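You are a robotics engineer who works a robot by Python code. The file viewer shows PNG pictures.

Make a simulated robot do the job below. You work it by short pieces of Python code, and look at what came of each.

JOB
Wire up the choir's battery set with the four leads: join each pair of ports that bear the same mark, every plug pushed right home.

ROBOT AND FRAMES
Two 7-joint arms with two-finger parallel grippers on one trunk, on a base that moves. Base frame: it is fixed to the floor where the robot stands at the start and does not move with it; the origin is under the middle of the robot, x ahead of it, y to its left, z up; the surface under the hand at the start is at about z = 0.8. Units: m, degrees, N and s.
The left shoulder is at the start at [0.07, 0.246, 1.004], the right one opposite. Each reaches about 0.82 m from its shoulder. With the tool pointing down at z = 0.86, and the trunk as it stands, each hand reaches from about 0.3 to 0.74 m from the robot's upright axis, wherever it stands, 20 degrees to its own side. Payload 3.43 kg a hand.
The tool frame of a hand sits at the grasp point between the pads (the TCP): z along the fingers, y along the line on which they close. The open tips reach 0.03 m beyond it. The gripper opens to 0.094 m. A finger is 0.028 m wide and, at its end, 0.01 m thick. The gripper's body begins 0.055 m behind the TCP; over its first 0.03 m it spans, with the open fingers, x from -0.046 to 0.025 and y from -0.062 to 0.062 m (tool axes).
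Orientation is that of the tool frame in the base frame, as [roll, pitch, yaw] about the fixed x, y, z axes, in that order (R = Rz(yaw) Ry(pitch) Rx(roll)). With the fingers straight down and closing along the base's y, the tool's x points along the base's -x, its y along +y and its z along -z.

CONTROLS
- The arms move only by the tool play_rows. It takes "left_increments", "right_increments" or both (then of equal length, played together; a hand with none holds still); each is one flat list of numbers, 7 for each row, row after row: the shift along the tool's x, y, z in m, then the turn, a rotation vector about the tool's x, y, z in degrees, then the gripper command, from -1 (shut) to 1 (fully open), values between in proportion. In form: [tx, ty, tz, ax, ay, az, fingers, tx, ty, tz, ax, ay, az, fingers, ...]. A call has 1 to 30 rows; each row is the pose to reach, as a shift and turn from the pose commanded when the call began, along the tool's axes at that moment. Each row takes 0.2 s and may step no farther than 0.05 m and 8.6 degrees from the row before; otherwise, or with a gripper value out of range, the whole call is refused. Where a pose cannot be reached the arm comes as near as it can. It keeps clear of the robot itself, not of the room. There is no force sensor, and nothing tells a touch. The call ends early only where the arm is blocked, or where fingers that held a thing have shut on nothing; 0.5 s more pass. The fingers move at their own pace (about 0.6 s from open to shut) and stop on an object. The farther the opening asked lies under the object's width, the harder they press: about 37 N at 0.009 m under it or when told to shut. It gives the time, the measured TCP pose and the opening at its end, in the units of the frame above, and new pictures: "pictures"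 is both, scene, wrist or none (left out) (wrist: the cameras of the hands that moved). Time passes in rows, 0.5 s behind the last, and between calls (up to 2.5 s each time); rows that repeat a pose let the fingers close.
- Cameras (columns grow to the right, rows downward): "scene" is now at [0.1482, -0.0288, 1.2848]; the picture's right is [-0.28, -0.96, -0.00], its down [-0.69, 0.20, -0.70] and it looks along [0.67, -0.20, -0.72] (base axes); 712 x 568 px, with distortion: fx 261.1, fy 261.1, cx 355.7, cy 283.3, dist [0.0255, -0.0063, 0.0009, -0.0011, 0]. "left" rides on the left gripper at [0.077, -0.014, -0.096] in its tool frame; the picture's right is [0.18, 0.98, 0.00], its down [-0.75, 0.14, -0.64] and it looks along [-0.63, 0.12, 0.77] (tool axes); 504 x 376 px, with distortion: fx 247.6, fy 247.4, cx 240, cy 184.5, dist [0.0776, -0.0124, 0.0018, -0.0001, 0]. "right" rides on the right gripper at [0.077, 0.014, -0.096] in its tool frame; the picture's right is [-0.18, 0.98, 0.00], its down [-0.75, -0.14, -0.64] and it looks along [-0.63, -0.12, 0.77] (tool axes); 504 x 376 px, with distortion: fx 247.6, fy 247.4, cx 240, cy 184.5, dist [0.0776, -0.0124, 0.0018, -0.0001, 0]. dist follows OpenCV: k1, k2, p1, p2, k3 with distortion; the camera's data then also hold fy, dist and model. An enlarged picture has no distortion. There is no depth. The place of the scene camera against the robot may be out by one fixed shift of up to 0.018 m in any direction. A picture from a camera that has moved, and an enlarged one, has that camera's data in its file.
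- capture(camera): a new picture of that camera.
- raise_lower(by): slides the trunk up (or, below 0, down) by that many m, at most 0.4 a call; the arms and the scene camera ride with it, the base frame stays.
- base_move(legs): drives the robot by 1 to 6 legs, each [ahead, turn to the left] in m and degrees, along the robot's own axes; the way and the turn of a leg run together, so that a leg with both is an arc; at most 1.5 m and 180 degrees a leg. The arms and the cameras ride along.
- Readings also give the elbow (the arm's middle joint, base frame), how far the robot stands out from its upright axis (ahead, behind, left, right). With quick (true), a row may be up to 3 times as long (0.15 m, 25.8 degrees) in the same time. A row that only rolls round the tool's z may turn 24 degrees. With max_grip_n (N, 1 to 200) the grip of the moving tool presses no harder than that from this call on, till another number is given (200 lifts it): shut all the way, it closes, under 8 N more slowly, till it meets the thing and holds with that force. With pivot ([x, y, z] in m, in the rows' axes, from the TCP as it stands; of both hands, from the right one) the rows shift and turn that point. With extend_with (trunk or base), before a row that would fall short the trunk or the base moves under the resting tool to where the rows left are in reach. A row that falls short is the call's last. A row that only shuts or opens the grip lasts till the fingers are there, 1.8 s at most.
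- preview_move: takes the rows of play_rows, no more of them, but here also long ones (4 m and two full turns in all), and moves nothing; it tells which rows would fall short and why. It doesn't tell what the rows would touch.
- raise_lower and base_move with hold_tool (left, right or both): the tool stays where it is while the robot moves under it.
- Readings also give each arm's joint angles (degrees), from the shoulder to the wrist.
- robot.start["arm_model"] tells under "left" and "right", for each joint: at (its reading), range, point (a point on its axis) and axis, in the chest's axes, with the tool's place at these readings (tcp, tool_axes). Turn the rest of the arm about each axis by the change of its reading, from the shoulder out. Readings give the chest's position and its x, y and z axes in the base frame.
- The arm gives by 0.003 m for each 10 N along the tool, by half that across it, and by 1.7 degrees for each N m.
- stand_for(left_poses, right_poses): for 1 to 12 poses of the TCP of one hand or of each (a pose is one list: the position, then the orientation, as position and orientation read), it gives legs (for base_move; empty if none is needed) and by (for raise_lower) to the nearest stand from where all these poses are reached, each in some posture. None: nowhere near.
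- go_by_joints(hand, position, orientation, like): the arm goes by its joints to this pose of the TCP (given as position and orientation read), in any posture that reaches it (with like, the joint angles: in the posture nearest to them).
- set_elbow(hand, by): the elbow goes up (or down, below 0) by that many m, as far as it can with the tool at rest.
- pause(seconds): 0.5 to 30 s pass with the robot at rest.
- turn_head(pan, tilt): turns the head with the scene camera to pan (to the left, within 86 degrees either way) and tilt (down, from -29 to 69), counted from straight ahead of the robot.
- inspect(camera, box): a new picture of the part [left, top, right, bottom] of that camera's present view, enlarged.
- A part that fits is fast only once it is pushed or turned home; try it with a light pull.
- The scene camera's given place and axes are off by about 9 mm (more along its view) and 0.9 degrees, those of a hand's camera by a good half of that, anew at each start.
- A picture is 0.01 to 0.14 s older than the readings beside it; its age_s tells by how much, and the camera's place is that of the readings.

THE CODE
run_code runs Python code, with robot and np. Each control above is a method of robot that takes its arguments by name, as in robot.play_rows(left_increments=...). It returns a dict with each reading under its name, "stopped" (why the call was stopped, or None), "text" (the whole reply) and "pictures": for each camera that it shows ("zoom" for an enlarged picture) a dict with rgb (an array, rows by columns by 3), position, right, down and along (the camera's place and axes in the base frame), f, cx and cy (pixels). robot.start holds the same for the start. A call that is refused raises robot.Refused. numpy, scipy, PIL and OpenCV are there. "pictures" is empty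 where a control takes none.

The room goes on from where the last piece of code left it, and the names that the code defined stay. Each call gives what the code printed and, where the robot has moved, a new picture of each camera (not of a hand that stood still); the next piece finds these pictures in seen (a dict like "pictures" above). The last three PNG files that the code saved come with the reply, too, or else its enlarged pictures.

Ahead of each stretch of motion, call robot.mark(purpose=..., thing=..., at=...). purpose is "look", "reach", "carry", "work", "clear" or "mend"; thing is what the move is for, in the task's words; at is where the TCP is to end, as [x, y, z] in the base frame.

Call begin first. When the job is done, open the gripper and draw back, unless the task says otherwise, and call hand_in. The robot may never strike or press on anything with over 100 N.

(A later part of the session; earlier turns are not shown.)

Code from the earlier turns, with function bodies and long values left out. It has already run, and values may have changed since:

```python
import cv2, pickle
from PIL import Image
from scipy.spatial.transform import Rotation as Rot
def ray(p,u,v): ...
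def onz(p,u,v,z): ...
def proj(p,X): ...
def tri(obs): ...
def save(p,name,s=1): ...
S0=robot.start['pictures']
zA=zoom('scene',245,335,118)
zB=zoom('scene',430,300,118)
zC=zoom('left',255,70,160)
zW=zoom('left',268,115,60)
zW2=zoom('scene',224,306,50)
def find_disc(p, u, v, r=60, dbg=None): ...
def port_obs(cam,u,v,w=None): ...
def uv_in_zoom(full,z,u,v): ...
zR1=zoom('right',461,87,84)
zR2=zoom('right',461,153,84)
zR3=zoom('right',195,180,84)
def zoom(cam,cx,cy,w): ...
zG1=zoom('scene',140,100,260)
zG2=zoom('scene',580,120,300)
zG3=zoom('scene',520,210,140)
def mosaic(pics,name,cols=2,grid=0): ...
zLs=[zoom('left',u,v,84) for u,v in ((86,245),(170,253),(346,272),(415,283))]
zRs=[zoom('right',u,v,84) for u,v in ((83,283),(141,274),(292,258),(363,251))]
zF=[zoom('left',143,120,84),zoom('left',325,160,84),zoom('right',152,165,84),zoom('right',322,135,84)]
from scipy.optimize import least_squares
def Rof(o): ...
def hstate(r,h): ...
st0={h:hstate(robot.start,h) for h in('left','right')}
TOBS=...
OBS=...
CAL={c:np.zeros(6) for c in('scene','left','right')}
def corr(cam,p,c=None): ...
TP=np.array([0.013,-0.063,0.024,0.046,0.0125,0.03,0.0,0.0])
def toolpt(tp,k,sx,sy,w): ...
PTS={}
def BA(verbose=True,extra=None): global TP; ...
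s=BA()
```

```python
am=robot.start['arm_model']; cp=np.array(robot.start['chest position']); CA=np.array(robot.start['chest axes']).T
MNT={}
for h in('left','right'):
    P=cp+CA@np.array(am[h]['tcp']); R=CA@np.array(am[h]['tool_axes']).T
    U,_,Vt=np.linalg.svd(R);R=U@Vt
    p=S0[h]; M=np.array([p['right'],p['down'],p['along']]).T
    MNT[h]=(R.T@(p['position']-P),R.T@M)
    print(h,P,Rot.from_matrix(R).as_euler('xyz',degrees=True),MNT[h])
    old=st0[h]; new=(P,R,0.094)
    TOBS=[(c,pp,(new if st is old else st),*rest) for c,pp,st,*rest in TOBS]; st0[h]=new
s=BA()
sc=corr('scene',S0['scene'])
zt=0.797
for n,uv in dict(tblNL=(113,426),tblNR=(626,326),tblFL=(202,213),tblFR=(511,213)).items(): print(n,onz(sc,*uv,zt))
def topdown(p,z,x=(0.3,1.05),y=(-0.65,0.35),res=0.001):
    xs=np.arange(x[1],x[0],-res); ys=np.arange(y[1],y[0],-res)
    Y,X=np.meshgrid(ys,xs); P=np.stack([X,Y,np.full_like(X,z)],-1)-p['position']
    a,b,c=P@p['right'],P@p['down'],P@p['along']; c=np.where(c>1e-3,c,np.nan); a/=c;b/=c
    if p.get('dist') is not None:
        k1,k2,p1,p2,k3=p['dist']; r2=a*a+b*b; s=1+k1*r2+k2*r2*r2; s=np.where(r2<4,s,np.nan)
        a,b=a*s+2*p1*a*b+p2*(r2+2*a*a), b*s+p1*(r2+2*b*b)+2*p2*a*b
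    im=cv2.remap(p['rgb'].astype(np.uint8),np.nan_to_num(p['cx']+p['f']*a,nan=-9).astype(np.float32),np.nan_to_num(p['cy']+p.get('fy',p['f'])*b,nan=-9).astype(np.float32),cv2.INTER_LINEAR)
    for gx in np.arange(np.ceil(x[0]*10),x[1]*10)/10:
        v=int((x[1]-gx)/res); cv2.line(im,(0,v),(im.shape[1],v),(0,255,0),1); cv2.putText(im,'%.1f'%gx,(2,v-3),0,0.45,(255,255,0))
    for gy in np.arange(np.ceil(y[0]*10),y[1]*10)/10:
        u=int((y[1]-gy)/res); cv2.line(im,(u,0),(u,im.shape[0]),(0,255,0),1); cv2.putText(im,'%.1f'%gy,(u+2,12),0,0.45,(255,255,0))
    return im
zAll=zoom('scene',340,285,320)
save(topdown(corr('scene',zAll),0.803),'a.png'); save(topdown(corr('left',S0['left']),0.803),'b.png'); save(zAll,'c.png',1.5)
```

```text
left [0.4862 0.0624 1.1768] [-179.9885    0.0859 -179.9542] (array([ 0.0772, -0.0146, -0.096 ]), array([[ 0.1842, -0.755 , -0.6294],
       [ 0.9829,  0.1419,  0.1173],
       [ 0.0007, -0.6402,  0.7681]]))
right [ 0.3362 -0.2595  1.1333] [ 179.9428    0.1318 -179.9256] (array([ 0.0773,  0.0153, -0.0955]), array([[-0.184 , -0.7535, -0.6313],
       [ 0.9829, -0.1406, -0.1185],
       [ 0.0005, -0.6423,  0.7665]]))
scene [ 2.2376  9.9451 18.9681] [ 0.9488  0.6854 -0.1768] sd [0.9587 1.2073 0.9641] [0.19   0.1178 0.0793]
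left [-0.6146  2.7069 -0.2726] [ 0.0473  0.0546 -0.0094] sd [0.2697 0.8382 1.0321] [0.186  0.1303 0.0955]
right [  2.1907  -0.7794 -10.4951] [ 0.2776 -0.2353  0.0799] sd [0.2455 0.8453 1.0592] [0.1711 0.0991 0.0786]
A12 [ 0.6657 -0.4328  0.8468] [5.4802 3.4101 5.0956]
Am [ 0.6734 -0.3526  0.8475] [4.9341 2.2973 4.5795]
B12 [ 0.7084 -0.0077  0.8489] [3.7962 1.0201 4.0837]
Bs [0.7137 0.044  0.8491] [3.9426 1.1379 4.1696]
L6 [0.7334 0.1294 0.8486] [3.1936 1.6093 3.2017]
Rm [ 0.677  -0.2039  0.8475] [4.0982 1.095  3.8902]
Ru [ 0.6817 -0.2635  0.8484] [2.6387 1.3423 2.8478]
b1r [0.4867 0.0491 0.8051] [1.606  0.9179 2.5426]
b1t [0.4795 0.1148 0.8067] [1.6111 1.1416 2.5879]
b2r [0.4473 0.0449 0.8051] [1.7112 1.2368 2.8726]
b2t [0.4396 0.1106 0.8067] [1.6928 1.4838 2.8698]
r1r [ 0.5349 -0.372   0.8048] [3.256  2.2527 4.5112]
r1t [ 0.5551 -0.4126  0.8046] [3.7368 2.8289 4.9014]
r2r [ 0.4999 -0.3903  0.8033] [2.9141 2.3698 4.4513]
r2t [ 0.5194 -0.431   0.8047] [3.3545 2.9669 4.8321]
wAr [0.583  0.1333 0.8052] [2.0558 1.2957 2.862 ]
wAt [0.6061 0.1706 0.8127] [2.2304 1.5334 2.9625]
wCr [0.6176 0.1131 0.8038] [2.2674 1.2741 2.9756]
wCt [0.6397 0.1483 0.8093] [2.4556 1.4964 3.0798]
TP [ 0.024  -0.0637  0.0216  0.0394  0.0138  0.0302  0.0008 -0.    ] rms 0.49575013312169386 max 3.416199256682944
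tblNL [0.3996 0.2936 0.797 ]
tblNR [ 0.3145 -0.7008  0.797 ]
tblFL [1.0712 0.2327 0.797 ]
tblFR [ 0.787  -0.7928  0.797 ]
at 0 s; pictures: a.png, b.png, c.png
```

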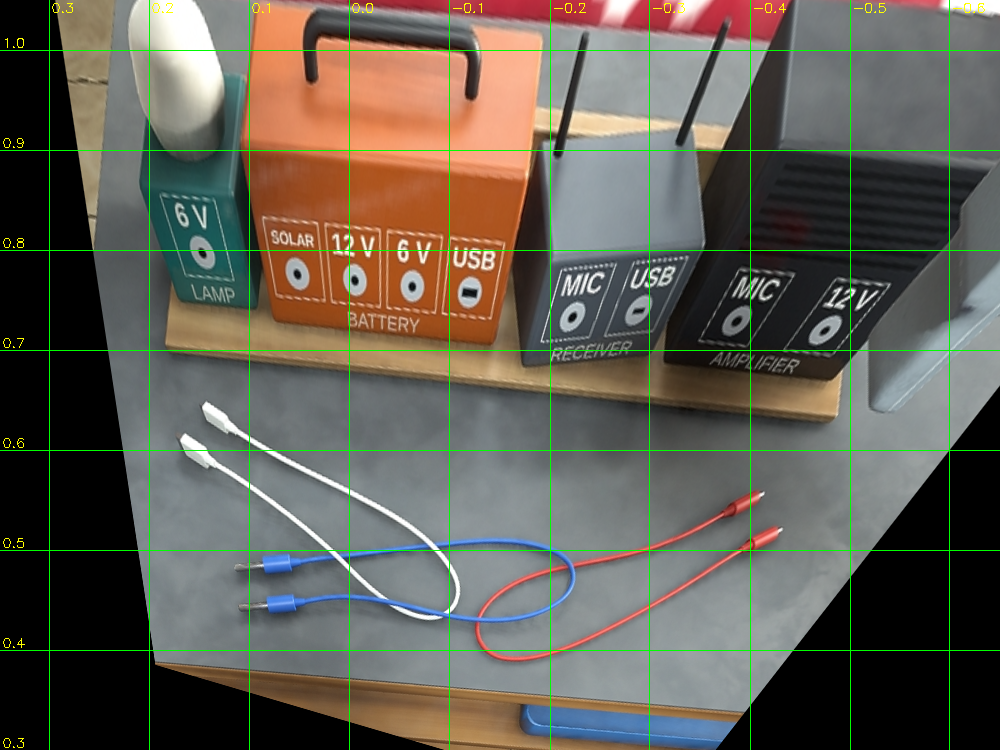

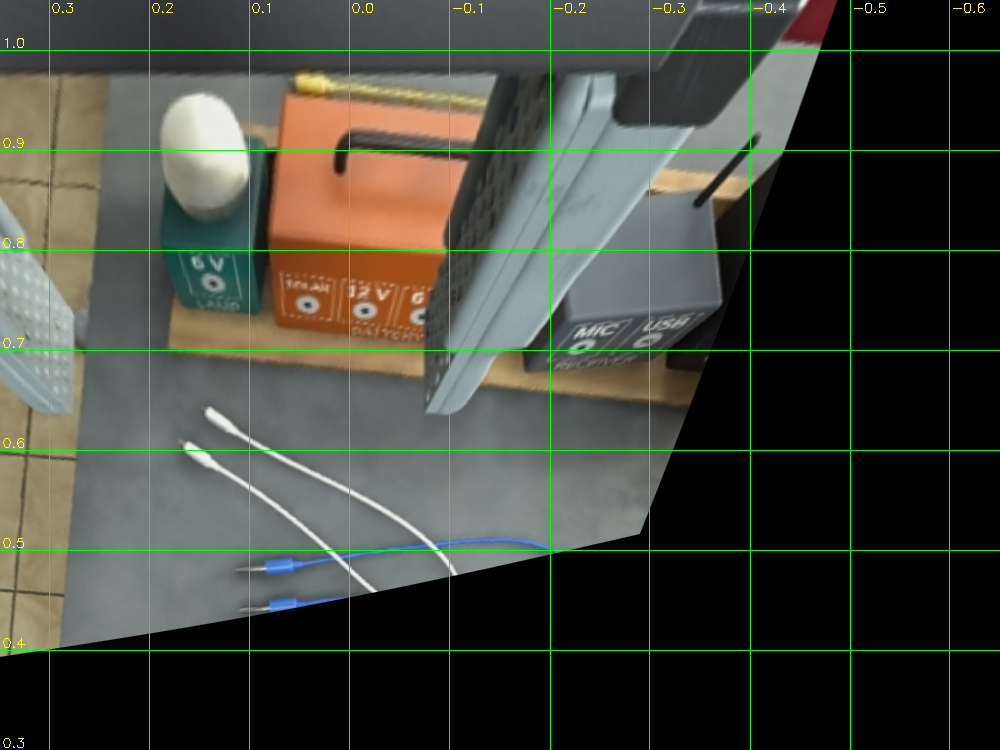

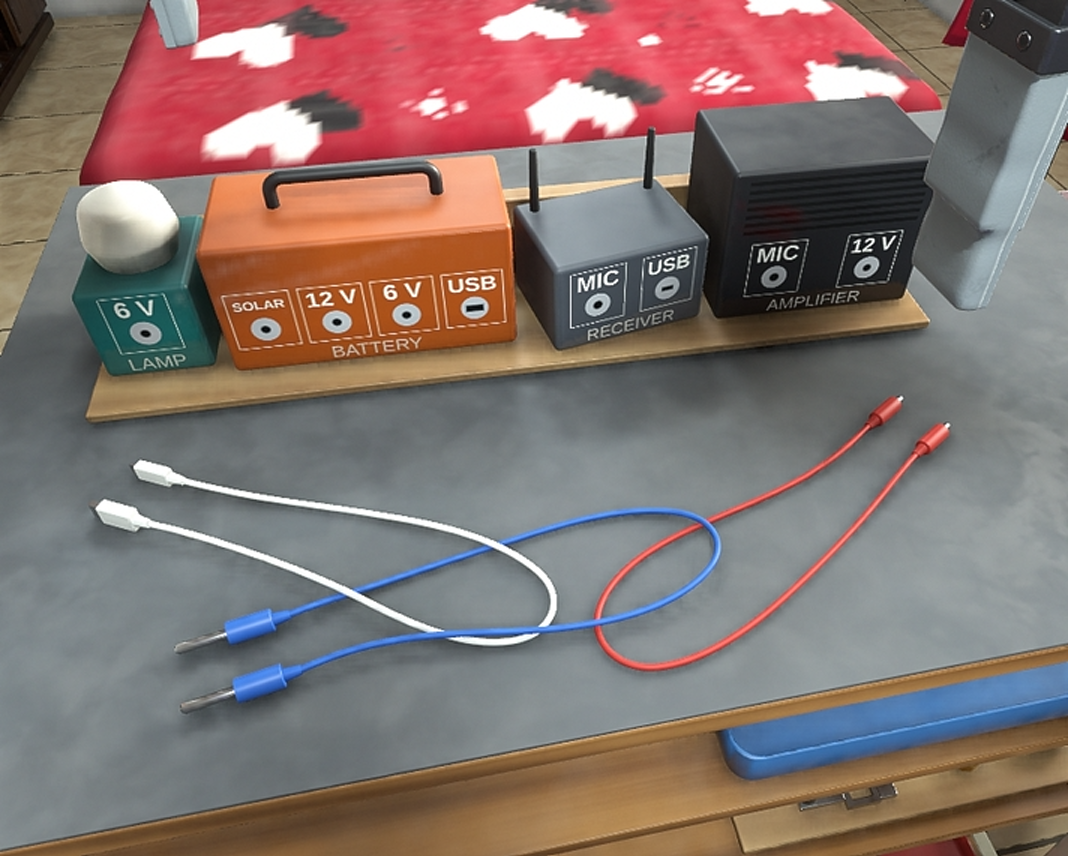

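```python
za=corr('scene',zAll)
def onplane(p,u,v,P0,n):
    o,d=ray(p,u,v); return o+d*((P0-o)@n)/(d@n)
def nrm(a,b):
    t=PTS[a]-PTS[b]; n=np.array([t[1],-t[0],0]); return n/np.linalg.norm(n)
nB=nrm('Bs','B12');nA=nrm('Am','A12');nR=nrm('Rm','Ru')
for n in(nB,nA,nR): print(np.degrees(np.arctan2(n[1],n[0])))
for nm,uv,P0,n in (('bat top',(510,228),PTS['B12'],nB),('bat bot',(514,340),PTS['B12'],nB),('amp top',(740,177),PTS['Am'],nA),('amp bot',(718,317),PTS['Am'],nA),('rec top',(555,270),PTS['Rm'],nR),('lamp top',(180,282),PTS['L6'],nB)):
    print(nm,onplane(za,uv[0]/1.5,uv[1]/1.5,P0,n))
sc=corr('scene',S0['scene'])
for nm,uv in dict(desk1=(80,350),desk2=(112,298),desk3=(147,242),green=(55,410),ward=(170,212),ward2=(196,166),tleg=(255,494),tlegR=(485,436)).items(): print(nm,onz(sc,*uv,0))
for z in (0.2,0.3): print('base',onz(sc,365,501,z),onz(sc,297,527,z),onz(sc,424,540,z))
# plug sizes
def sz(p,cam,a,b,z): 
    q=corr(cam,p); return np.linalg.norm(onz(q,*a,z)-onz(q,*b,z))
print('blue body',sz(zC,'left',(201,76),(251,80),0.805),'pin',sz(zC,'left',(251,81),(309,86),0.805),'dia',sz(zC,'left',(227,62),(225,94),0.805))
print('A body',sz(zW,'left',(280,118),(352,194),0.813),'thick',sz(zW,'left',(338,205),(366,181),0.813))
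print('C body',sz(zW,'left',(160,238),(231,306),0.81),'thick',sz(zW,'left',(219,316),(242,296),0.81))
# arm model
def fk(h,q):
    m=am[h]; T=np.eye(4); pts=[]
    for i in range(7):
        p=np.array(m['point'][i]); pts.append(T[:3,:3]@p+T[:3,3])
        a=np.array(m['axis'][i]); a/=np.linalg.norm(a)
        R=Rot.from_rotvec(a*np.radians(q[i]-m['at'][i])).as_matrix()
        S=np.eye(4);S[:3,:3]=R;S[:3,3]=p-R@p; T=T@S
    return T[:3,:3]@np.array(m['tcp'])+T[:3,3],T[:3,:3]@np.array(m['tool_axes']).T,pts
def RH(yaw,tilt=0,roll=0):
    # hand whose front (-x of the tool) faces yaw, fingers leaning forward by tilt, rolled about the forward axis
    return (Rot.from_euler('z',yaw,degrees=True)*Rot.from_euler('x',roll,degrees=True)*Rot.from_euler('y',-tilt,degrees=True)).as_matrix()@np.diag([-1.,1,-1])
def eul(R): return [float(a) for a in Rot.from_matrix(R).as_euler('xyz',degrees=True)]
print(RH(0,10))
zz=zoom('scene',120,330,260); zz2=zoom('left',420,150,200)
```

```text
-5.864550289858785
-5.482987288408531
4.539265939676622
bat top [ 0.6946 -0.1417  0.916 ]
bat bot [ 0.6948 -0.1398  0.8119]
amp top [ 0.6774 -0.3109  0.9406]
amp bot [ 0.6775 -0.31    0.812 ]
rec top [ 0.6743 -0.1694  0.8879]
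lamp top [0.7296 0.093  0.8901]
desk1 [1.2921 1.1379 0.    ]
desk2 [1.6675 1.1046 0.    ]
desk3 [2.2699 1.0454 0.    ]
green [0.9693 1.1158 0.    ]
ward [2.7285 0.9617 0.    ]
ward2 [3.8246 0.8669 0.    ]
tleg [0.401 0.272 0.   ]
tlegR [ 0.3204 -0.679   0.    ]
base [ 0.2456 -0.1028  0.2   ] [0.248  0.1072 0.2   ] [ 0.1162 -0.2398  0.2   ]
base [ 0.2369 -0.0962  0.3   ] [0.2391 0.0941 0.3   ] [ 0.1197 -0.2203  0.3   ]
blue body 0.026052728257797513 pin 0.030452461484428896 dia 0.014516427114281059
A body 0.025884012847556353 thick 0.008381869012154347
C body 0.025377082683638662 thick 0.007506040661821972
[[-0.9848  0.      0.1736]
 [ 0.      1.      0.    ]
 [-0.1736  0.     -0.9848]]
at 0 s; pictures: 055_zoom.png, 056_zoom.png
```

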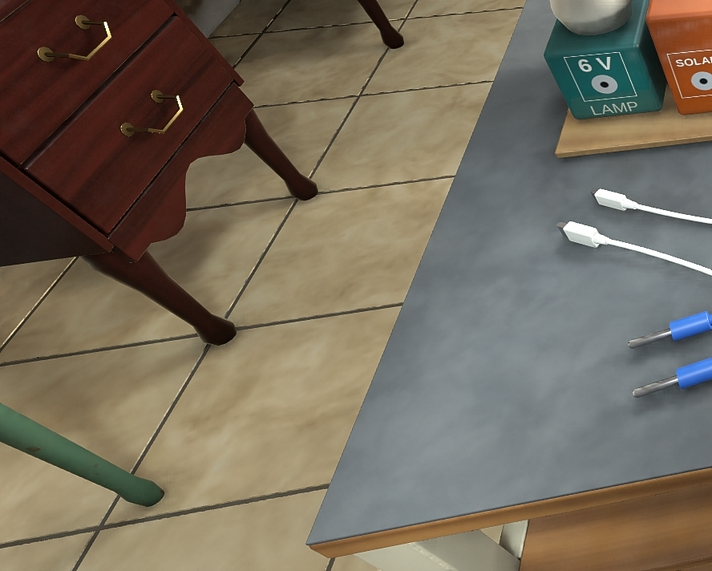

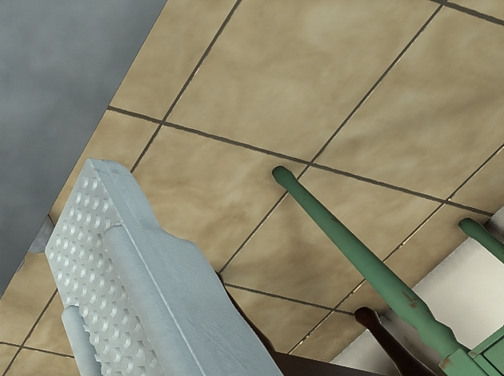

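```python
from scipy.interpolate import PchipInterpolator
LAST=robot.start
def tool_from_pic(h,p):
    M=np.array([p['right'],p['down'],p['along']]).T
    R=M@MNT[h][1].T; U,_,Vt=np.linalg.svd(R); R=U@Vt
    return p['position']-R@MNT[h][0],R
def now(h): return tool_from_pic(h,robot.capture(camera=h)['pictures'][h])
def ytr(R):
    a=Rot.from_matrix(R@np.diag([-1.,1,-1])).as_euler('ZXY',degrees=True); return np.array([a[0],-a[2],a[1]])
def G(w): return float(np.clip(w/0.094*2-1,-1,1))
GRIP={'left':1.0,'right':1.0}
CMD={}
def path(P0,R0,g0,wps,v=0.035,w=7.0,n=None):
    # wps: (pos,(yaw,tilt,roll),grip)
    K=np.array([[*P0,*ytr(R0),g0]]+[[*p,*a,g] for p,a,g in wps],float)
    K[0,3]+=360*np.round((K[1,3]-K[0,3])/360)
    d=np.maximum(np.maximum(np.linalg.norm(np.diff(K[:,:3],axis=0),axis=1)/v,np.linalg.norm(np.diff(K[:,3:6],axis=0),axis=1)/w),0.3)
    s=np.r_[0,np.cumsum(d)]; f=PchipInterpolator(s,K)
    N=n or int(np.ceil(s[-1]+1.5))
    t=(np.arange(N)+0.5); vel=np.minimum(1,np.minimum(t/1.5,(N-t)/2.5)); u=np.cumsum(vel)/vel.sum()*s[-1]
    return [(k[:3],RH(*k[3:6]),float(np.clip(k[6],-1,1))) for k in f(u)]
def torows(P0,R0,poses):
    rows=[]
    for p,R,g in poses: rows+=[*(R0.T@(p-P0)),*Rot.from_matrix(R0.T@R).as_rotvec(degrees=True),g]
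    return [float(x) for x in rows]
def report(r,hs):
    global LAST; LAST=r
    print('stopped:',r['stopped'],'t',r['clock'],'chest',r.get('chest position'))
    for h in hs:
        P,R=now(h); print(h,'cam-pose',P,ytr(R),'read',r.get(h+'_position'),'w',r.get(h+'_width'),'q',r.get(h+'_joint angles'),'elbow',r.get(h+'_elbow'))
        if h in CMD: print('   cmd',CMD[h][0],ytr(CMD[h][1]))
def move(h,wps,v=0.035,w=7.0,n=None,preview=False,**kw):
    P0,R0=CMD[h]; ps=path(P0,R0,GRIP[h],wps,v,w,n); rows=torows(P0,R0,ps)
    if preview: print(len(ps),'rows;',robot.preview_move(**{h+'_increments':rows})['text']); return
    r=robot.play_rows(**{h+'_increments':rows},**kw)
    CMD[h]=(ps[-1][0],ps[-1][1]); GRIP[h]=ps[-1][2]
    report(r,[h])
    if r['stopped']: print(r['text']); CMD[h]=now(h)
    return r
robot.mark(purpose='reach',thing='red lead',at=[0.395,-0.26,1.133])
r=robot.base_move(legs=[[0.06,0]]); print(r['text'])
for h in('left','right'): CMD[h]=now(h)
report(r,['left','right'])
```

```text
clock: 1.6
left_position: [0.5426, 0.0615, 1.1776]
left_orientation: [-179.9, 0.2, -179.9]
left_width: 0.0942
left_joint angles: [155.5, -0.9, 37.8, 55.2, 33.1, -130.9, 79.6]
left_elbow: [0.2706, 0.2217, 1.2556]
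right_position: [0.3925, -0.2596, 1.1334]
right_orientation: [179.9, 0.3, -179.9]
right_width: 0.0939
right_joint angles: [169.6, 56.3, 55.3, 108.4, 16.6, -145.4, 106.4]
right_elbow: [0.1802, -0.4759, 1.1777]
trunk travel left (down, up): [-0.584, 0.256]
robot x, y, heading: [0.0557, -0.0008, -0.0]
stands out: [0.535, 0.272, 0.311, 0.551]
chest position: [0.0563, 0.0006, 1.0045]
chest axes: [[1.0, 0.0003, 0.0013], [-0.0003, 1.0, 0.0001], [-0.0013, -0.0001, 1.0]]
head pan, tilt: [-16.3, 45.8]
stopped: None t 1.6 chest [0.0563, 0.0006, 1.0045]
left cam-pose [0.5429 0.0613 1.1779] [0.0497 0.2485 0.0688] read [0.5426, 0.0615, 1.1776] w 0.0942 q [155.5, -0.9, 37.8, 55.2, 33.1, -130.9, 79.6] elbow [0.2706, 0.2217, 1.2556]
   cmd [0.5429 0.0613 1.1779] [0.0497 0.2485 0.0688]
right cam-pose [ 0.3934 -0.2599  1.1336] [0.1894 0.2229 0.0819] read [0.3925, -0.2596, 1.1334] w 0.0939 q [169.6, 56.3, 55.3, 108.4, 16.6, -145.4, 106.4] elbow [0.1802, -0.4759, 1.1777]
   cmd [ 0.3934 -0.2599  1.1336] [0.1894 0.2229 0.0819]
at 2 s; pictures: scene, right, left
```

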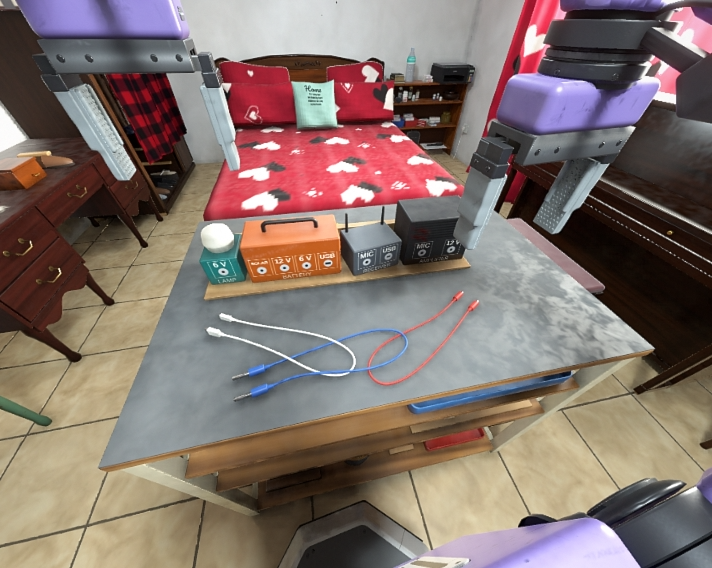

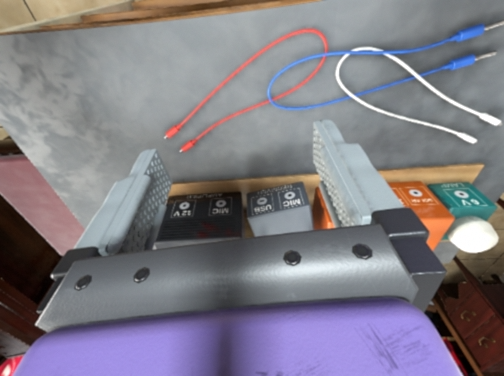

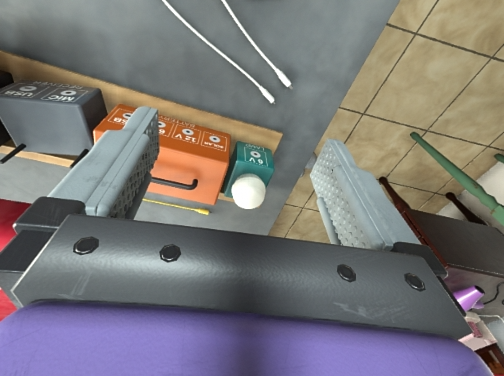

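```python
from scipy.ndimage import map_coordinates, gaussian_filter1d
def projN(p,X):
    P=np.asarray(X,float)-p['position']
    a,b,c=P@p['right'],P@p['down'],P@p['along']; a=a/c;b=b/c
    if p.get('dist') is not None:
        k1,k2,p1,p2,k3=p['dist']; r2=a*a+b*b; s=1+k1*r2+k2*r2*r2
        a,b=a*s+2*p1*a*b+p2*(r2+2*a*a), b*s+p1*(r2+2*b*b)+2*p2*a*b
    return np.stack([p['cx']+p['f']*a,p['cy']+p.get('fy',p['f'])*b],-1)
def samp(p,X,ch=None):
    uv=projN(p,X); im=p['rgb'].astype(np.float32)
    return np.stack([map_coordinates(im[...,c],[uv[...,1],uv[...,0]],order=1,cval=np.nan) for c in range(3)],-1)
YAW={'L':-5.8,'B':-5.8,'R':4.5,'A':-5.6}
def face(n):
    a=np.radians(YAW[n[0]]); return np.array([np.cos(a),np.sin(a),0]),np.array([np.sin(a),-np.cos(a),0]),np.array([0,0,1.])
def rect(p,C,e1,e2,w,h,res):
    U,V=np.meshgrid(np.arange(-w/2,w/2,res),np.arange(h/2,-h/2,-res))
    return np.nan_to_num(samp(p,C+U[...,None]*e1+V[...,None]*e2)).astype(np.uint8)
def fit_disc(pc,n,R0=0.011,search=0.008):
    f,e1,e2=face(n); C=PTS[n].copy()
    th=np.radians(np.arange(0,360,4)); D=np.cos(th)[:,None]*e1+np.sin(th)[:,None]*e2
    best=None
    g=np.arange(-search,search+1e-9,0.0005)
    Cs=C+g[:,None,None]*e1+g[None,:,None]*e2
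    i=samp(pc,Cs[:,:,None,:]+D*(R0-0.0008))[...,2]; o=samp(pc,Cs[:,:,None,:]+D*(R0+0.0008))[...,2]
    sco=np.nansum(np.clip(i-o,-20,80),-1); a,b=np.unravel_index(np.argmax(sco),sco.shape); C=Cs[a,b]
    rr=np.arange(R0-0.0012,R0+0.0012,0.00004)
    I=samp(pc,C+D[:,None,:]*rr[None,:,None])[...,2]
    dI=np.nan_to_num(-gaussian_filter1d(I,4,axis=1,order=1)); k=dI.argmax(1)
    ok=(np.nan_to_num(I[:,3]-I[:,-4])>35)&(k>2)&(k<len(rr)-3)
    if ok.sum()<20: return None
    x=rr[k]*np.cos(th);y=rr[k]*np.sin(th)
    s=least_squares(lambda q:np.hypot(x[ok]-q[0],y[ok]-q[1])-q[2],[0,0,R0],loss='cauchy',f_scale=0.0001,x_scale=0.001)
    inl=(np.abs(s.fun)<0.00025).sum()/len(th)
    return C+s.x[0]*e1+s.x[1]*e2,s.x[2],inl
def observe(cam,names,minin=0.6,w=None):
    full=robot.capture(camera=cam)['pictures'][cam]; out={}
    for n in names:
        pc=corr(cam,full)
        if (PTS[n]-pc['position'])@pc['along']<0.03: continue
        u,v=proj(pc,PTS[n]); H,W=full['rgb'].shape[:2]
        if not(3<u<W-3 and 3<v<H-3): continue
        z=zoom(cam,u,v,w or (118 if cam=='scene' else 84)); zc=corr(cam,z)
        r=fit_disc(zc,n)
        if r is None: continue
        good=r[2]>=minin
        print(cam,n,(r[0]-PTS[n])*1000,'r %.2f inl %.2f'%(r[1]*1000,r[2]),'' if good else 'skip')
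        if good: OBS.append((cam,z,n,*proj(zc,r[0]))); out[n]=z
    return out
def vkey(cam,p): return (cam,)+tuple(np.round(p['position'],4))
VIEW={}
def corrv(cam,p):
    return corr(cam,p,CAL[cam]+VIEW.get(vkey(cam,p),np.zeros(6)))
def BA(verbose=True,extra=None,show=None):
    global TP
    names=sorted({o[2] for o in OBS if len({vkey(q[0],q[1]) for q in OBS if q[2]==o[2]})>1})
    X0=[PTS[n] if n in PTS else tri([(corr(o[0],o[1]),o[3],o[4]) for o in OBS if o[2]==n])[0] for n in names]
    cams=['scene','left','right']
    ob=[o for o in OBS if o[2] in names]
    views=sorted({vkey(o[0],o[1]) for o in ob})
    sts=[]
    for t in TOBS:
        if t[0]=='scene' and not any(t[2] is s for s in sts): sts.append(t[2])
    nP=3*len(names); oV=26+nP; oS=oV+6*len(views)
    x0=np.concatenate([CAL[c] for c in cams]+[TP]+X0+[VIEW.get(v,np.zeros(6)) for v in views]+[np.zeros(6*len(sts))])
    ci=np.array([cams.index(o[0]) for o in ob]);vi=np.array([views.index(vkey(o[0],o[1])) for o in ob]);pi=np.array([names.index(o[2]) for o in ob])
    Ms=np.array([np.array([o[1]['right'],o[1]['down'],o[1]['along']]) for o in ob]); Os=np.array([o[1]['position'] for o in ob])
    ds=np.array([Ms[k]@ray(o[1],o[3],o[4])[1] for k,o in enumerate(ob)]); xy=ds[:,:2]/ds[:,2:]
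    dist=np.linalg.norm(np.array(X0)[pi]-Os,axis=1)
    sg=np.array([np.hypot(0.0004,0.00005/d) if o[2][0] in 'LBRA' else np.hypot(0.001,0.0003/d) for o,d in zip(ob,dist)])
    def res(x):
        C=x[:18].reshape(3,6); tp=x[18:26]; P=x[26:oV].reshape(-1,3); V=x[oV:oS].reshape(-1,6); S=x[oS:].reshape(-1,6)
        c=C[ci]+V[vi]; L=np.einsum('kij,kj->ki',Ms,P[pi]-Os)-c[:,:3]; L=Rot.from_rotvec(-c[:,3:]).apply(L)
        r=list(((L[:,:2]/L[:,2:]-xy)/sg[:,None]).ravel())
        for cam,p,st,k,sx,sy,u,v in TOBS:
            t=toolpt(tp,k,sx,sy,st[2])
            if cam=='scene':
                j=[st is s for s in sts].index(True); t=t+S[j,:3]+np.cross(S[j,3:],t)
            r+=list((proj(corr(cam,p,C[cams.index(cam)]),st[0]+st[1]@t)-[u,v])/(4 if k=='f' else 2.5))
        for i,c in enumerate(cams):
            k=1 if c=='scene' else 0.55
            r+=list(C[i,:3]/(np.array([0.007,0.007,0.012])*k))+list(C[i,3:]/np.radians(0.7*k))
        r+=[(tp[5]-0.03)/0.0005,tp[6]/0.001,tp[7]/0.0003]
        sv=np.array([0.0008]*3+[np.radians(0.1)]*3)
        r+=list((V/sv).ravel())+list((S/sv/1.4).ravel())
        if extra: r+=extra(dict(zip(names,P)))
        return np.array(r)
    s=least_squares(res,x0,x_scale=0.01,loss='soft_l1',f_scale=2,max_nfev=12)
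    x=s.x
    cov=np.linalg.inv(s.jac.T@s.jac); sd=np.sqrt(np.diag(cov))
    for i,c in enumerate(cams):
        CAL[c]=x[6*i:6*i+6]
        if verbose: print(c,np.round(CAL[c][:3]*1000,2),np.round(np.degrees(CAL[c][3:]),2),'sd',np.round(sd[6*i:6*i+3]*1000,2),np.round(np.degrees(sd[6*i+3:6*i+6]),2))
    TP=x[18:26]
    for i,v in enumerate(views): VIEW[v]=x[oV+6*i:oV+6*i+6]
    for i,n in enumerate(names):
        PTS[n]=x[26+3*i:29+3*i]
        if verbose and (show is None or n[0] in show): print(n,PTS[n],np.round(sd[26+3*i:29+3*i]*1000,1))
    V=x[oV:oS].reshape(-1,6)
    if verbose: print('TP',TP,'rms %.2f max %.1f'%(np.sqrt(np.mean(s.fun**2)),np.abs(s.fun).max()),'view rms',V[:,:3].std()*1000,np.degrees(V[:,3:].std()))
    return s
OBS=[o for o in OBS if not(o[0]=='left' and o[2]=='Ru')]
PTS['B6']=2*PTS['B12']-PTS['Bs'];PTS['Bu']=3*PTS['B12']-2*PTS['Bs']
PORTS=['L6','Bs','B12','B6','Bu','Rm','Ru','Am','A12']
for c in('scene','left','right'): observe(c,PORTS)
import time;t=time.time();s=BA();print(time.time()-t)
zY=zoom('left',180,200,110); zr=zoom('right',185,138,84); zr2=zoom('scene',465,302,60)
save(zY,'a.png');save(zr,'b.png');save(zr2,'c.png')
```

```text
scene L6 [0.0306 0.3015 0.0327] r 10.63 inl 0.99 
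scene Bs [ 0.0092  0.0905 -0.2546] r 10.58 inl 1.00 
scene B12 [ 0.0083  0.0815 -0.1431] r 10.61 inl 1.00 
scene B6 [-0.0057 -0.0557 -0.0788] r 10.61 inl 1.00 
scene Bu [-0.0129 -0.127  -0.1371] r 10.62 inl 1.00 
scene Rm [ 0.0398 -0.5058 -0.4501] r 10.59 inl 1.00 
scene Ru [ 0.0231 -0.2935 -0.4802] r 10.62 inl 1.00 
scene Am [-0.0617 -0.6293 -0.5061] r 10.65 inl 0.99 
scene A12 [-0.0816 -0.8324 -0.5742] r 10.74 inl 1.00 
left L6 [-0.0976 -0.9604  1.1895] r 10.64 inl 0.99 
left Bs [-0.1012 -0.9966  1.2127] r 10.59 inl 0.99 
left B12 [-0.1013 -0.9976  1.0345] r 10.60 inl 1.00 
left B6 [-0.1115 -1.0979  1.0347] r 10.66 inl 0.51 skip
left Bu [-0.1199 -1.1799  0.6227] r 10.63 inl 0.54 skip
left Rm [ 0.2342 -2.9754 -2.1146] r 10.53 inl 0.72 
left Ru [ 0.1355 -1.7219 -0.5869] r 10.51 inl 0.83 
right L6 [ 0.0836  0.823  -0.5689] r 10.70 inl 1.00 
right Bs [ 0.0138  0.1363 -0.486 ] r 10.67 inl 1.00 
right Bu [0.0656 0.6462 8.5285] r 11.48 inl 0.13 skip
right Rm [-0.0009  0.0119 -0.4747] r 10.71 inl 1.00 
right Ru [ 0.0205 -0.2606 -0.1041] r 10.68 inl 1.00 
right Am [-0.0231 -0.2356 -0.2034] r 10.71 inl 1.00 
right A12 [-0.0231 -0.2359 -0.3265] r 10.83 inl 1.00 
scene [ 1.86  9.56 19.14] [ 0.99  0.74 -0.13] sd [1.14 1.63 1.3 ] [0.25 0.13 0.11]
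left [-0.58  2.65 -0.39] [-0.05  0.03 -0.04] sd [0.25 0.7  0.98] [0.23 0.13 0.08]
right [  2.19  -0.8  -10.59] [ 0.2  -0.23  0.14] sd [0.25 0.71 1.03] [0.21 0.11 0.08]
A12 [ 0.6641 -0.4321  0.8491] [2.8 2.  2.8]
Am [ 0.6724 -0.3525  0.8493] [2.5 1.4 2.5]
B12 [ 0.7091 -0.0083  0.8497] [2.3 0.9 2.5]
B6 [ 0.7044 -0.06    0.849 ] [6.3 0.9 5.3]
Bs [0.7145 0.0434 0.8499] [2.3 1.  2.5]
Bu [ 0.6964 -0.1114  0.8509] [6.1 1.2 5.2]
L6 [0.7337 0.1289 0.8499] [2.5 1.4 2.7]
Rm [ 0.6762 -0.2042  0.8493] [2.1 0.9 2.2]
Ru [ 0.6821 -0.2639  0.8492] [2.2 1.1 2.3]
b1r [0.4872 0.0487 0.8063] [1.7 1.  2.3]
b1t [0.48   0.1143 0.8079] [1.7 1.1 2.4]
b2r [0.4477 0.0445 0.8062] [1.7 1.1 2.5]
b2t [0.4401 0.1102 0.8078] [1.7 1.3 2.5]
r1r [ 0.534  -0.3715  0.8069] [2.7 1.9 3.4]
r1t [ 0.554  -0.4119  0.8068] [2.9 2.2 3.6]
r2r [ 0.4991 -0.3897  0.8054] [2.4 1.9 3.4]
r2t [ 0.5184 -0.4301  0.807 ] [2.7 2.3 3.6]
wAr [0.5833 0.1327 0.8065] [2.  1.3 2.7]
wAt [0.6063 0.1698 0.8142] [2.2 1.5 2.8]
wCr [0.618  0.1125 0.8051] [2.2 1.3 2.7]
wCt [0.64   0.1476 0.8108] [2.3 1.5 2.8]
TP [ 0.0241 -0.0638  0.0216  0.0394  0.0137  0.03    0.0008 -0.    ] rms 0.41 max 4.1 view rms 0.19169389370573703 0.020680067164613427
0.9965288639068604
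at 2 s; pictures: a.png, b.png, c.png
```

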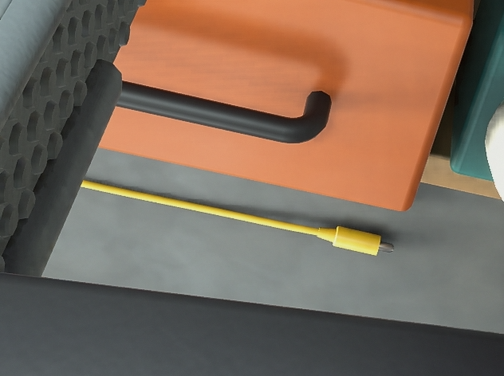

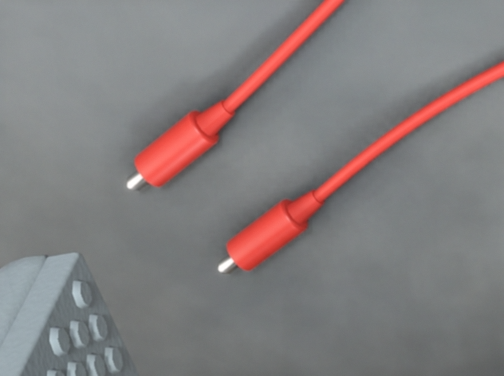

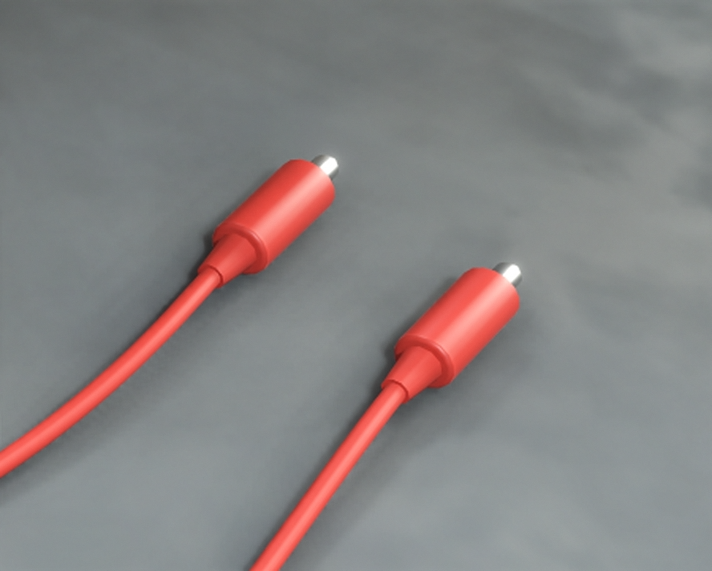

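```python
OBS+=[('right',zr,'r2t',127,188),('right',zr,'r2r',229,106),('right',zr,'r1t',219,270),('right',zr,'r1r',321,196),('scene',zr2,'r2r',394,391),('scene',zr2,'r1r',210,276)]
s=BA(show='r')
ZT=0.800
def axis(yaw,pitch=0): 
    y,p=np.radians([yaw,pitch]); return np.array([np.cos(y)*np.cos(p),np.sin(y)*np.cos(p),np.sin(p)])
def grasp_pose(F,yaw,tilt=10,back=0.003,clear=0.0012):
    R=RH(yaw,tilt); a=axis(yaw)
    P=F-a*back-R@np.array([-0.0138,0,0.03])
    P[2]=ZT+clear-(R@np.array([0.0138,0,0.03]))[2]
    return P
d=PTS['r2t']-PTS['r2r']; yw=np.degrees(np.arctan2(d[1],d[0])); F=PTS['r2t']-axis(yw)*0.0095
Pg=grasp_pose(F,yw); print(yw,F,Pg)
Z=np.array([0,0,1.])
Pi=Pg-F; Pi=RH(-6,10)@RH(yw,10).T@Pi+PTS['A12']
move('right',[(Pg+0.035*Z,(yw,10,0),G(0.03)),(Pg,(yw,10,0),G(0.03)),(Pg+0.05*Z,(yw,10,0),G(0.03)),(Pi,(-6,10,0),G(0.03))],preview=True)
save(zr,'a.png')
```

```text
scene [ 1.98  9.62 19.24] [ 1.    0.72 -0.13] sd [1.12 1.61 1.29] [0.25 0.13 0.11]
left [-0.6   2.62 -0.4 ] [-0.07  0.05 -0.05] sd [0.25 0.7  0.98] [0.23 0.12 0.08]
right [  2.19  -0.83 -10.6 ] [ 0.19 -0.23  0.14] sd [0.25 0.71 1.03] [0.21 0.11 0.08]
r1r [ 0.5339 -0.3707  0.8068] [2.2 1.6 2.8]
r1t [ 0.5548 -0.4122  0.806 ] [2.5 1.9 3.3]
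r2r [ 0.4988 -0.3892  0.8056] [2.  1.6 2.7]
r2t [ 0.5197 -0.431   0.8054] [2.3 2.  3.3]
TP [ 0.0241 -0.0638  0.0216  0.0394  0.0137  0.03    0.0008 -0.    ] rms 0.43 max 4.1 view rms 0.18509719258089932 0.02127909400637924
-63.426476599034466 [ 0.5155 -0.4225  0.8054] [ 0.5057 -0.403   0.8331]
22 rows; every row is in reach
at 2 s; pictures: scene, a.png
```

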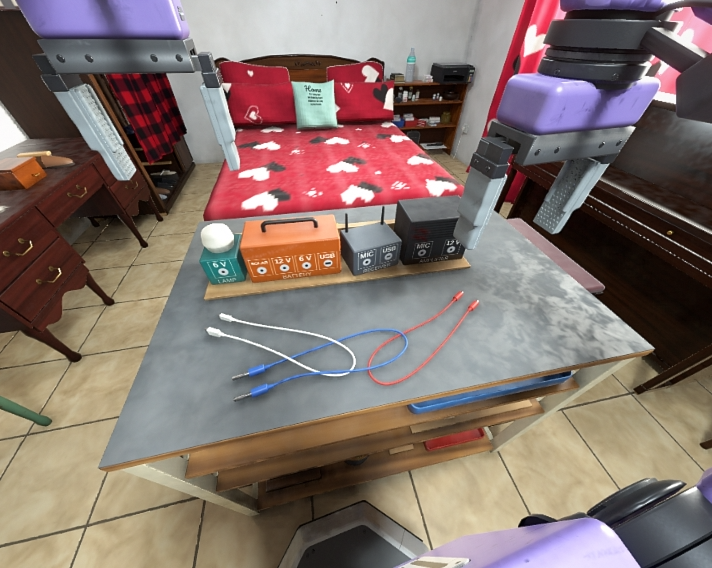

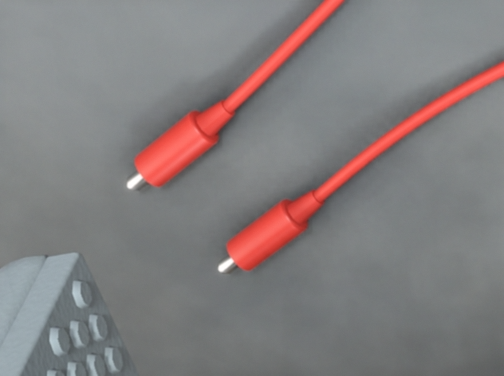

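```python
def L(p): return [round(float(x),4) for x in p]
robot.mark(purpose='reach',thing='red lead, first plug',at=L(Pg))
r=move('right',[(Pg+0.03*Z,(yw,10,0),G(0.032))])
def zat(cam,X,w=None):
    full=robot.capture(camera=cam)['pictures'][cam]
    return zoom(cam,*proj(corr(cam,full),X),w or (118 if cam=='scene' else 84))
observe('right',PORTS)
z1=zat('right',F-axis(yw)*0.015,100); z2=zat('scene',Pg+0.06*Z,150)
save(z1,'a.png',2);save(z2,'b.png')
```

```text
stopped: None t 4.5 chest [0.0577, -0.0, 1.0034]
right cam-pose [ 0.5039 -0.402   0.8617] [-63.5006   9.9086   0.1041] read [0.5052, -0.403, 0.8618] w 0.0337 q [140.1, 79.6, 44.0, 115.4, -55.4, -110.5, 131.6] elbow [0.1932, -0.5292, 1.0447]
   cmd [ 0.5057 -0.403   0.8631] [-63.4265  10.       0.    ]
right A12 [-0.1472 -1.5016 -0.9184] r 10.82 inl 1.00
at 4 s; pictures: scene, right, a.png, b.png
```

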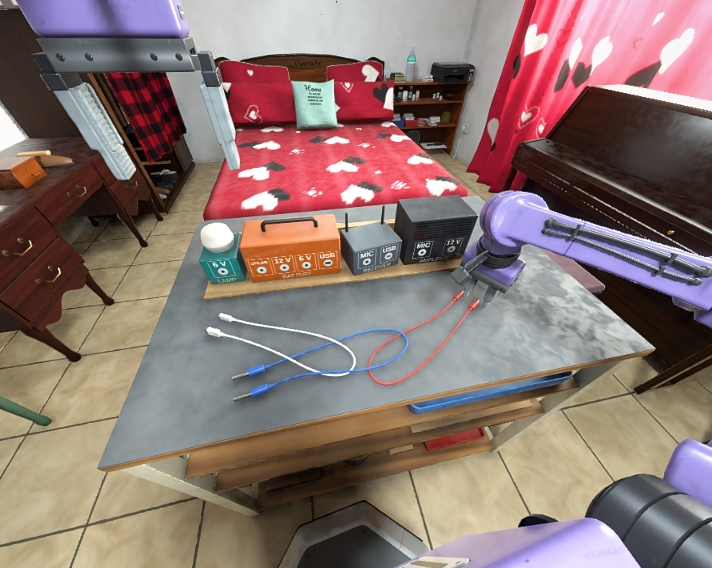

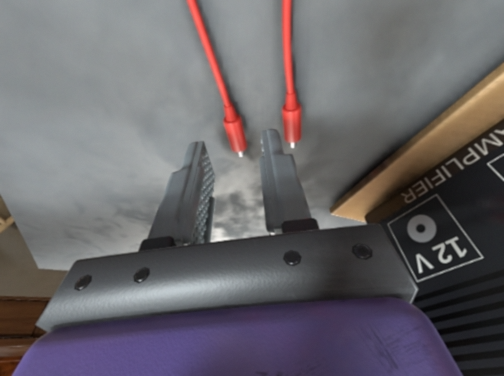

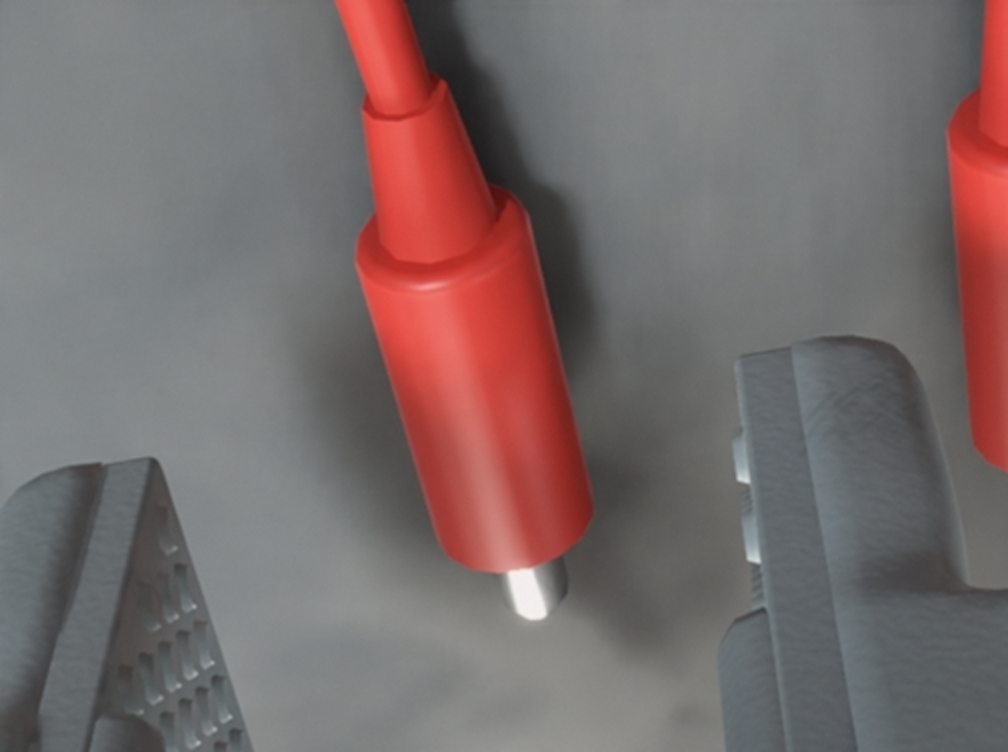

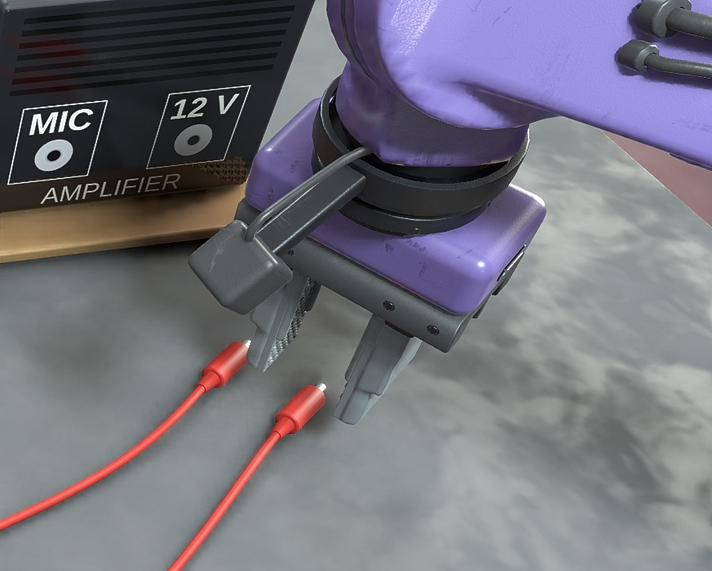

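```python
def colscore(im,col):
    im=im.astype(np.float32); R_,G_,B_=im[...,0],im[...,1],im[...,2]
    if col=='red': return (R_-np.maximum(G_,B_))-50
    if col=='blue': return (B_-R_)-65
    if col=='yellow': return (np.minimum(R_,G_)-B_)-60
    if col=='white': return im.min(-1)-165
def contour(p,col):
    s=cv2.GaussianBlur(colscore(p['rgb'],col),(0,0),0.7)
    out=[]
    a,b=s[:,:-1],s[:,1:]; v,u=np.nonzero(a*b<0); out.append(np.c_[u+a[v,u]/(a[v,u]-b[v,u]),v])
    a,b=s[:-1],s[1:]; v,u=np.nonzero(a*b<0); out.append(np.c_[u,v+a[v,u]/(a[v,u]-b[v,u])])
    return np.vstack(out)
_th=np.radians(np.arange(0,360,10)); _D=np.c_[np.cos(np.radians(np.arange(0,360,0.5))),np.sin(np.radians(np.arange(0,360,0.5)))]
def frame(yaw,pitch,roll=0): return Rot.from_euler('ZYX',[yaw,-pitch,roll],degrees=True).as_matrix()
def ring(x,r): return np.c_[np.full(len(_th),x),r*np.cos(_th),r*np.sin(_th)]
def parts(m):
    e=0.0008
    body=np.vstack([ring(0,m['r']-e),ring(-e*.3,m['r']-e*.3),ring(-e,m['r']),ring(-m['Lb']+e,m['r']),ring(-m['Lb']+.3*e,m['r']-.3*e),ring(-m['Lb'],m['r']-e)])
    rel=np.vstack([ring(-m['Lb'],m['r0']),ring(-m['Lb']-m['Lr'],m['r1'])])
    pin=np.vstack([ring(0,m['rp']),ring(m['Lp']-0.0018,m['rp']),ring(m['Lp'],m['rp']*0.5)])
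    return [body,rel,pin]
def sdist(uv,pts):
    h=cv2.convexHull(uv.astype(np.float32),returnPoints=False)[:,0]; H=uv[h]; E=np.roll(H,-1,0)-H
    N=np.c_[E[:,1],-E[:,0]]; N/=np.linalg.norm(N,axis=1)[:,None]+1e-12
    if ((H.mean(0)-H)*N).sum()>0: N=-N
    return (pts@N.T-(H*N).sum(1)).max(1)
def overlay(pc,F,Rp,m,s=2,im=None,col=(0,255,0)):
    if im is None: im=cv2.resize(pc['rgb'].astype(np.uint8),None,fx=s,fy=s,interpolation=cv2.INTER_CUBIC)
    for Q in parts(m):
        uv=(projN(pc,F+Q@Rp.T)+0.5)*s-0.5
        cv2.polylines(im,[(cv2.convexHull(uv.astype(np.float32))*16).astype(np.int32)],True,col,1,cv2.LINE_AA,4)
    return im
def fit_plug(pcs,col,F,yaw,pitch,m,free=(),shift=None,prior=None,roll=0):
    # shift[i]: sd (m) of the allowed sideways shift of view i
    cs=[contour(p,col) for p in pcs]; shift=shift or [1e-5]*len(pcs)
    x=np.r_[F,yaw*1e-3,pitch*1e-3,[m[k] for k in free],np.zeros(2*len(pcs))]
    def dists(x,cs):
        mm=dict(m,**dict(zip(free,x[5:]))); Rp=frame(x[3]*1e3,x[4]*1e3,roll); out=[]
        for i,(p,c) in enumerate(zip(pcs,cs)):
            k=((x[:3]-p['position'])@p['along'])/p['f']; sh=x[5+len(free)+2*i:][:2]/k
            out.append(np.min([sdist(projN(p,x[:3]+Q@Rp.T)+sh,c) for Q in parts(mm)[:2]],0)*k)
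        return out
    for gate in (0.004,0.002,0.0008,0.0005):
        sel=[c[np.abs(d)<gate] for c,d in zip(cs,dists(x,cs))]; sel=[c[::max(1,len(c)//250)] for c in sel]
        def res(x):
            d=np.concatenate([d/gate*4 for d in dists(x,sel)]); d=np.sign(d)*np.sqrt(np.log1p(d*d))*0.5
            return np.r_[d,x[5+len(free):]/np.repeat(shift,2),prior(x[:3],x[3]*1e3,x[4]*1e3) if prior else []]
        s=least_squares(res,x,x_scale=0.001,diff_step=None,max_nfev=25); x=s.x
    sd=np.sqrt(np.diag(np.linalg.pinv(s.jac.T@s.jac)))
    mm=dict(m,**dict(zip(free,x[5:])))
    print('F',x[:3],'yaw %.2f pitch %.2f'%(x[3]*1e3,x[4]*1e3),'sd',np.round(sd[:5]*1e3,2),{k:round(mm[k]*1e3,2) for k in free},'shifts',x[5+len(free):]*1e3,[len(c) for c in sel])
    return x[:3],x[3]*1e3,x[4]*1e3,mm
OBS+=[('right',z1,'r2r',202,47),('right',z1,'r2t',267,302)]
s=BA(show='rA')
mR=dict(r=0.0068,Lb=0.025,Lr=0.012,r0=0.0043,r1=0.0028,rp=0.00275,Lp=0.0095)
pcs=[corrv('right',z1),corrv('right',zr),corrv('scene',zr2)]
F2,y2,p2,mR=fit_plug(pcs,'red',F,yw,0,mR,free=('r','Lb','Lr','r0','r1'),shift=[1e-5,0.001,0.001])
mosaic([overlay(p,F2,frame(y2,p2),mR,s=1.4 if i<2 else 1) for i,p in enumerate(pcs)],'a.png')
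print(VIEW[vkey('right',z1)])
```

```text
scene [ 1.64  9.32 18.68] [ 0.91  0.77 -0.11] sd [1.08 1.38 1.11] [0.19 0.12 0.11]
left [-0.6   2.97 -0.64] [ 0.09  0.04 -0.01] sd [0.22 0.62 0.86] [0.18 0.11 0.07]
right [  2.2   -0.49 -10.88] [ 0.32 -0.22  0.14] sd [0.24 0.62 0.91] [0.17 0.1  0.08]
A12 [ 0.6619 -0.4313  0.8497] [1.5 1.2 1.5]
Am [ 0.6706 -0.352   0.8496] [1.5 1.  1.6]
r1r [ 0.532  -0.37    0.8077] [1.6 1.3 2.2]
r1t [ 0.5528 -0.4113  0.8069] [1.9 1.5 2.7]
r2r [ 0.4973 -0.3887  0.8062] [1.  1.  1.6]
r2t [ 0.518  -0.4302  0.8055] [1.  1.2 1.7]
TP [ 0.024  -0.064   0.0216  0.0394  0.0137  0.03    0.0009  0.    ] rms 0.45 max 4.0 view rms 0.229183808128157 0.02553698743407772
F [ 0.5143 -0.423   0.8041] yaw -63.00 pitch -0.53 sd [0.13 0.4  0.51 0.06 0.28] {'r': np.float64(6.1), 'Lb': np.float64(26.47), 'Lr': np.float64(22.81), 'r0': np.float64(4.25), 'r1': np.float64(1.08)} shifts [-0.      0.      0.8689  0.3322 -0.2869 -0.4717] [255, 418, 291]
a.png cell 712 571
[ 0.0006  0.0002  0.     -0.0003  0.0005 -0.0004]
at 4 s; pictures: a.png
```

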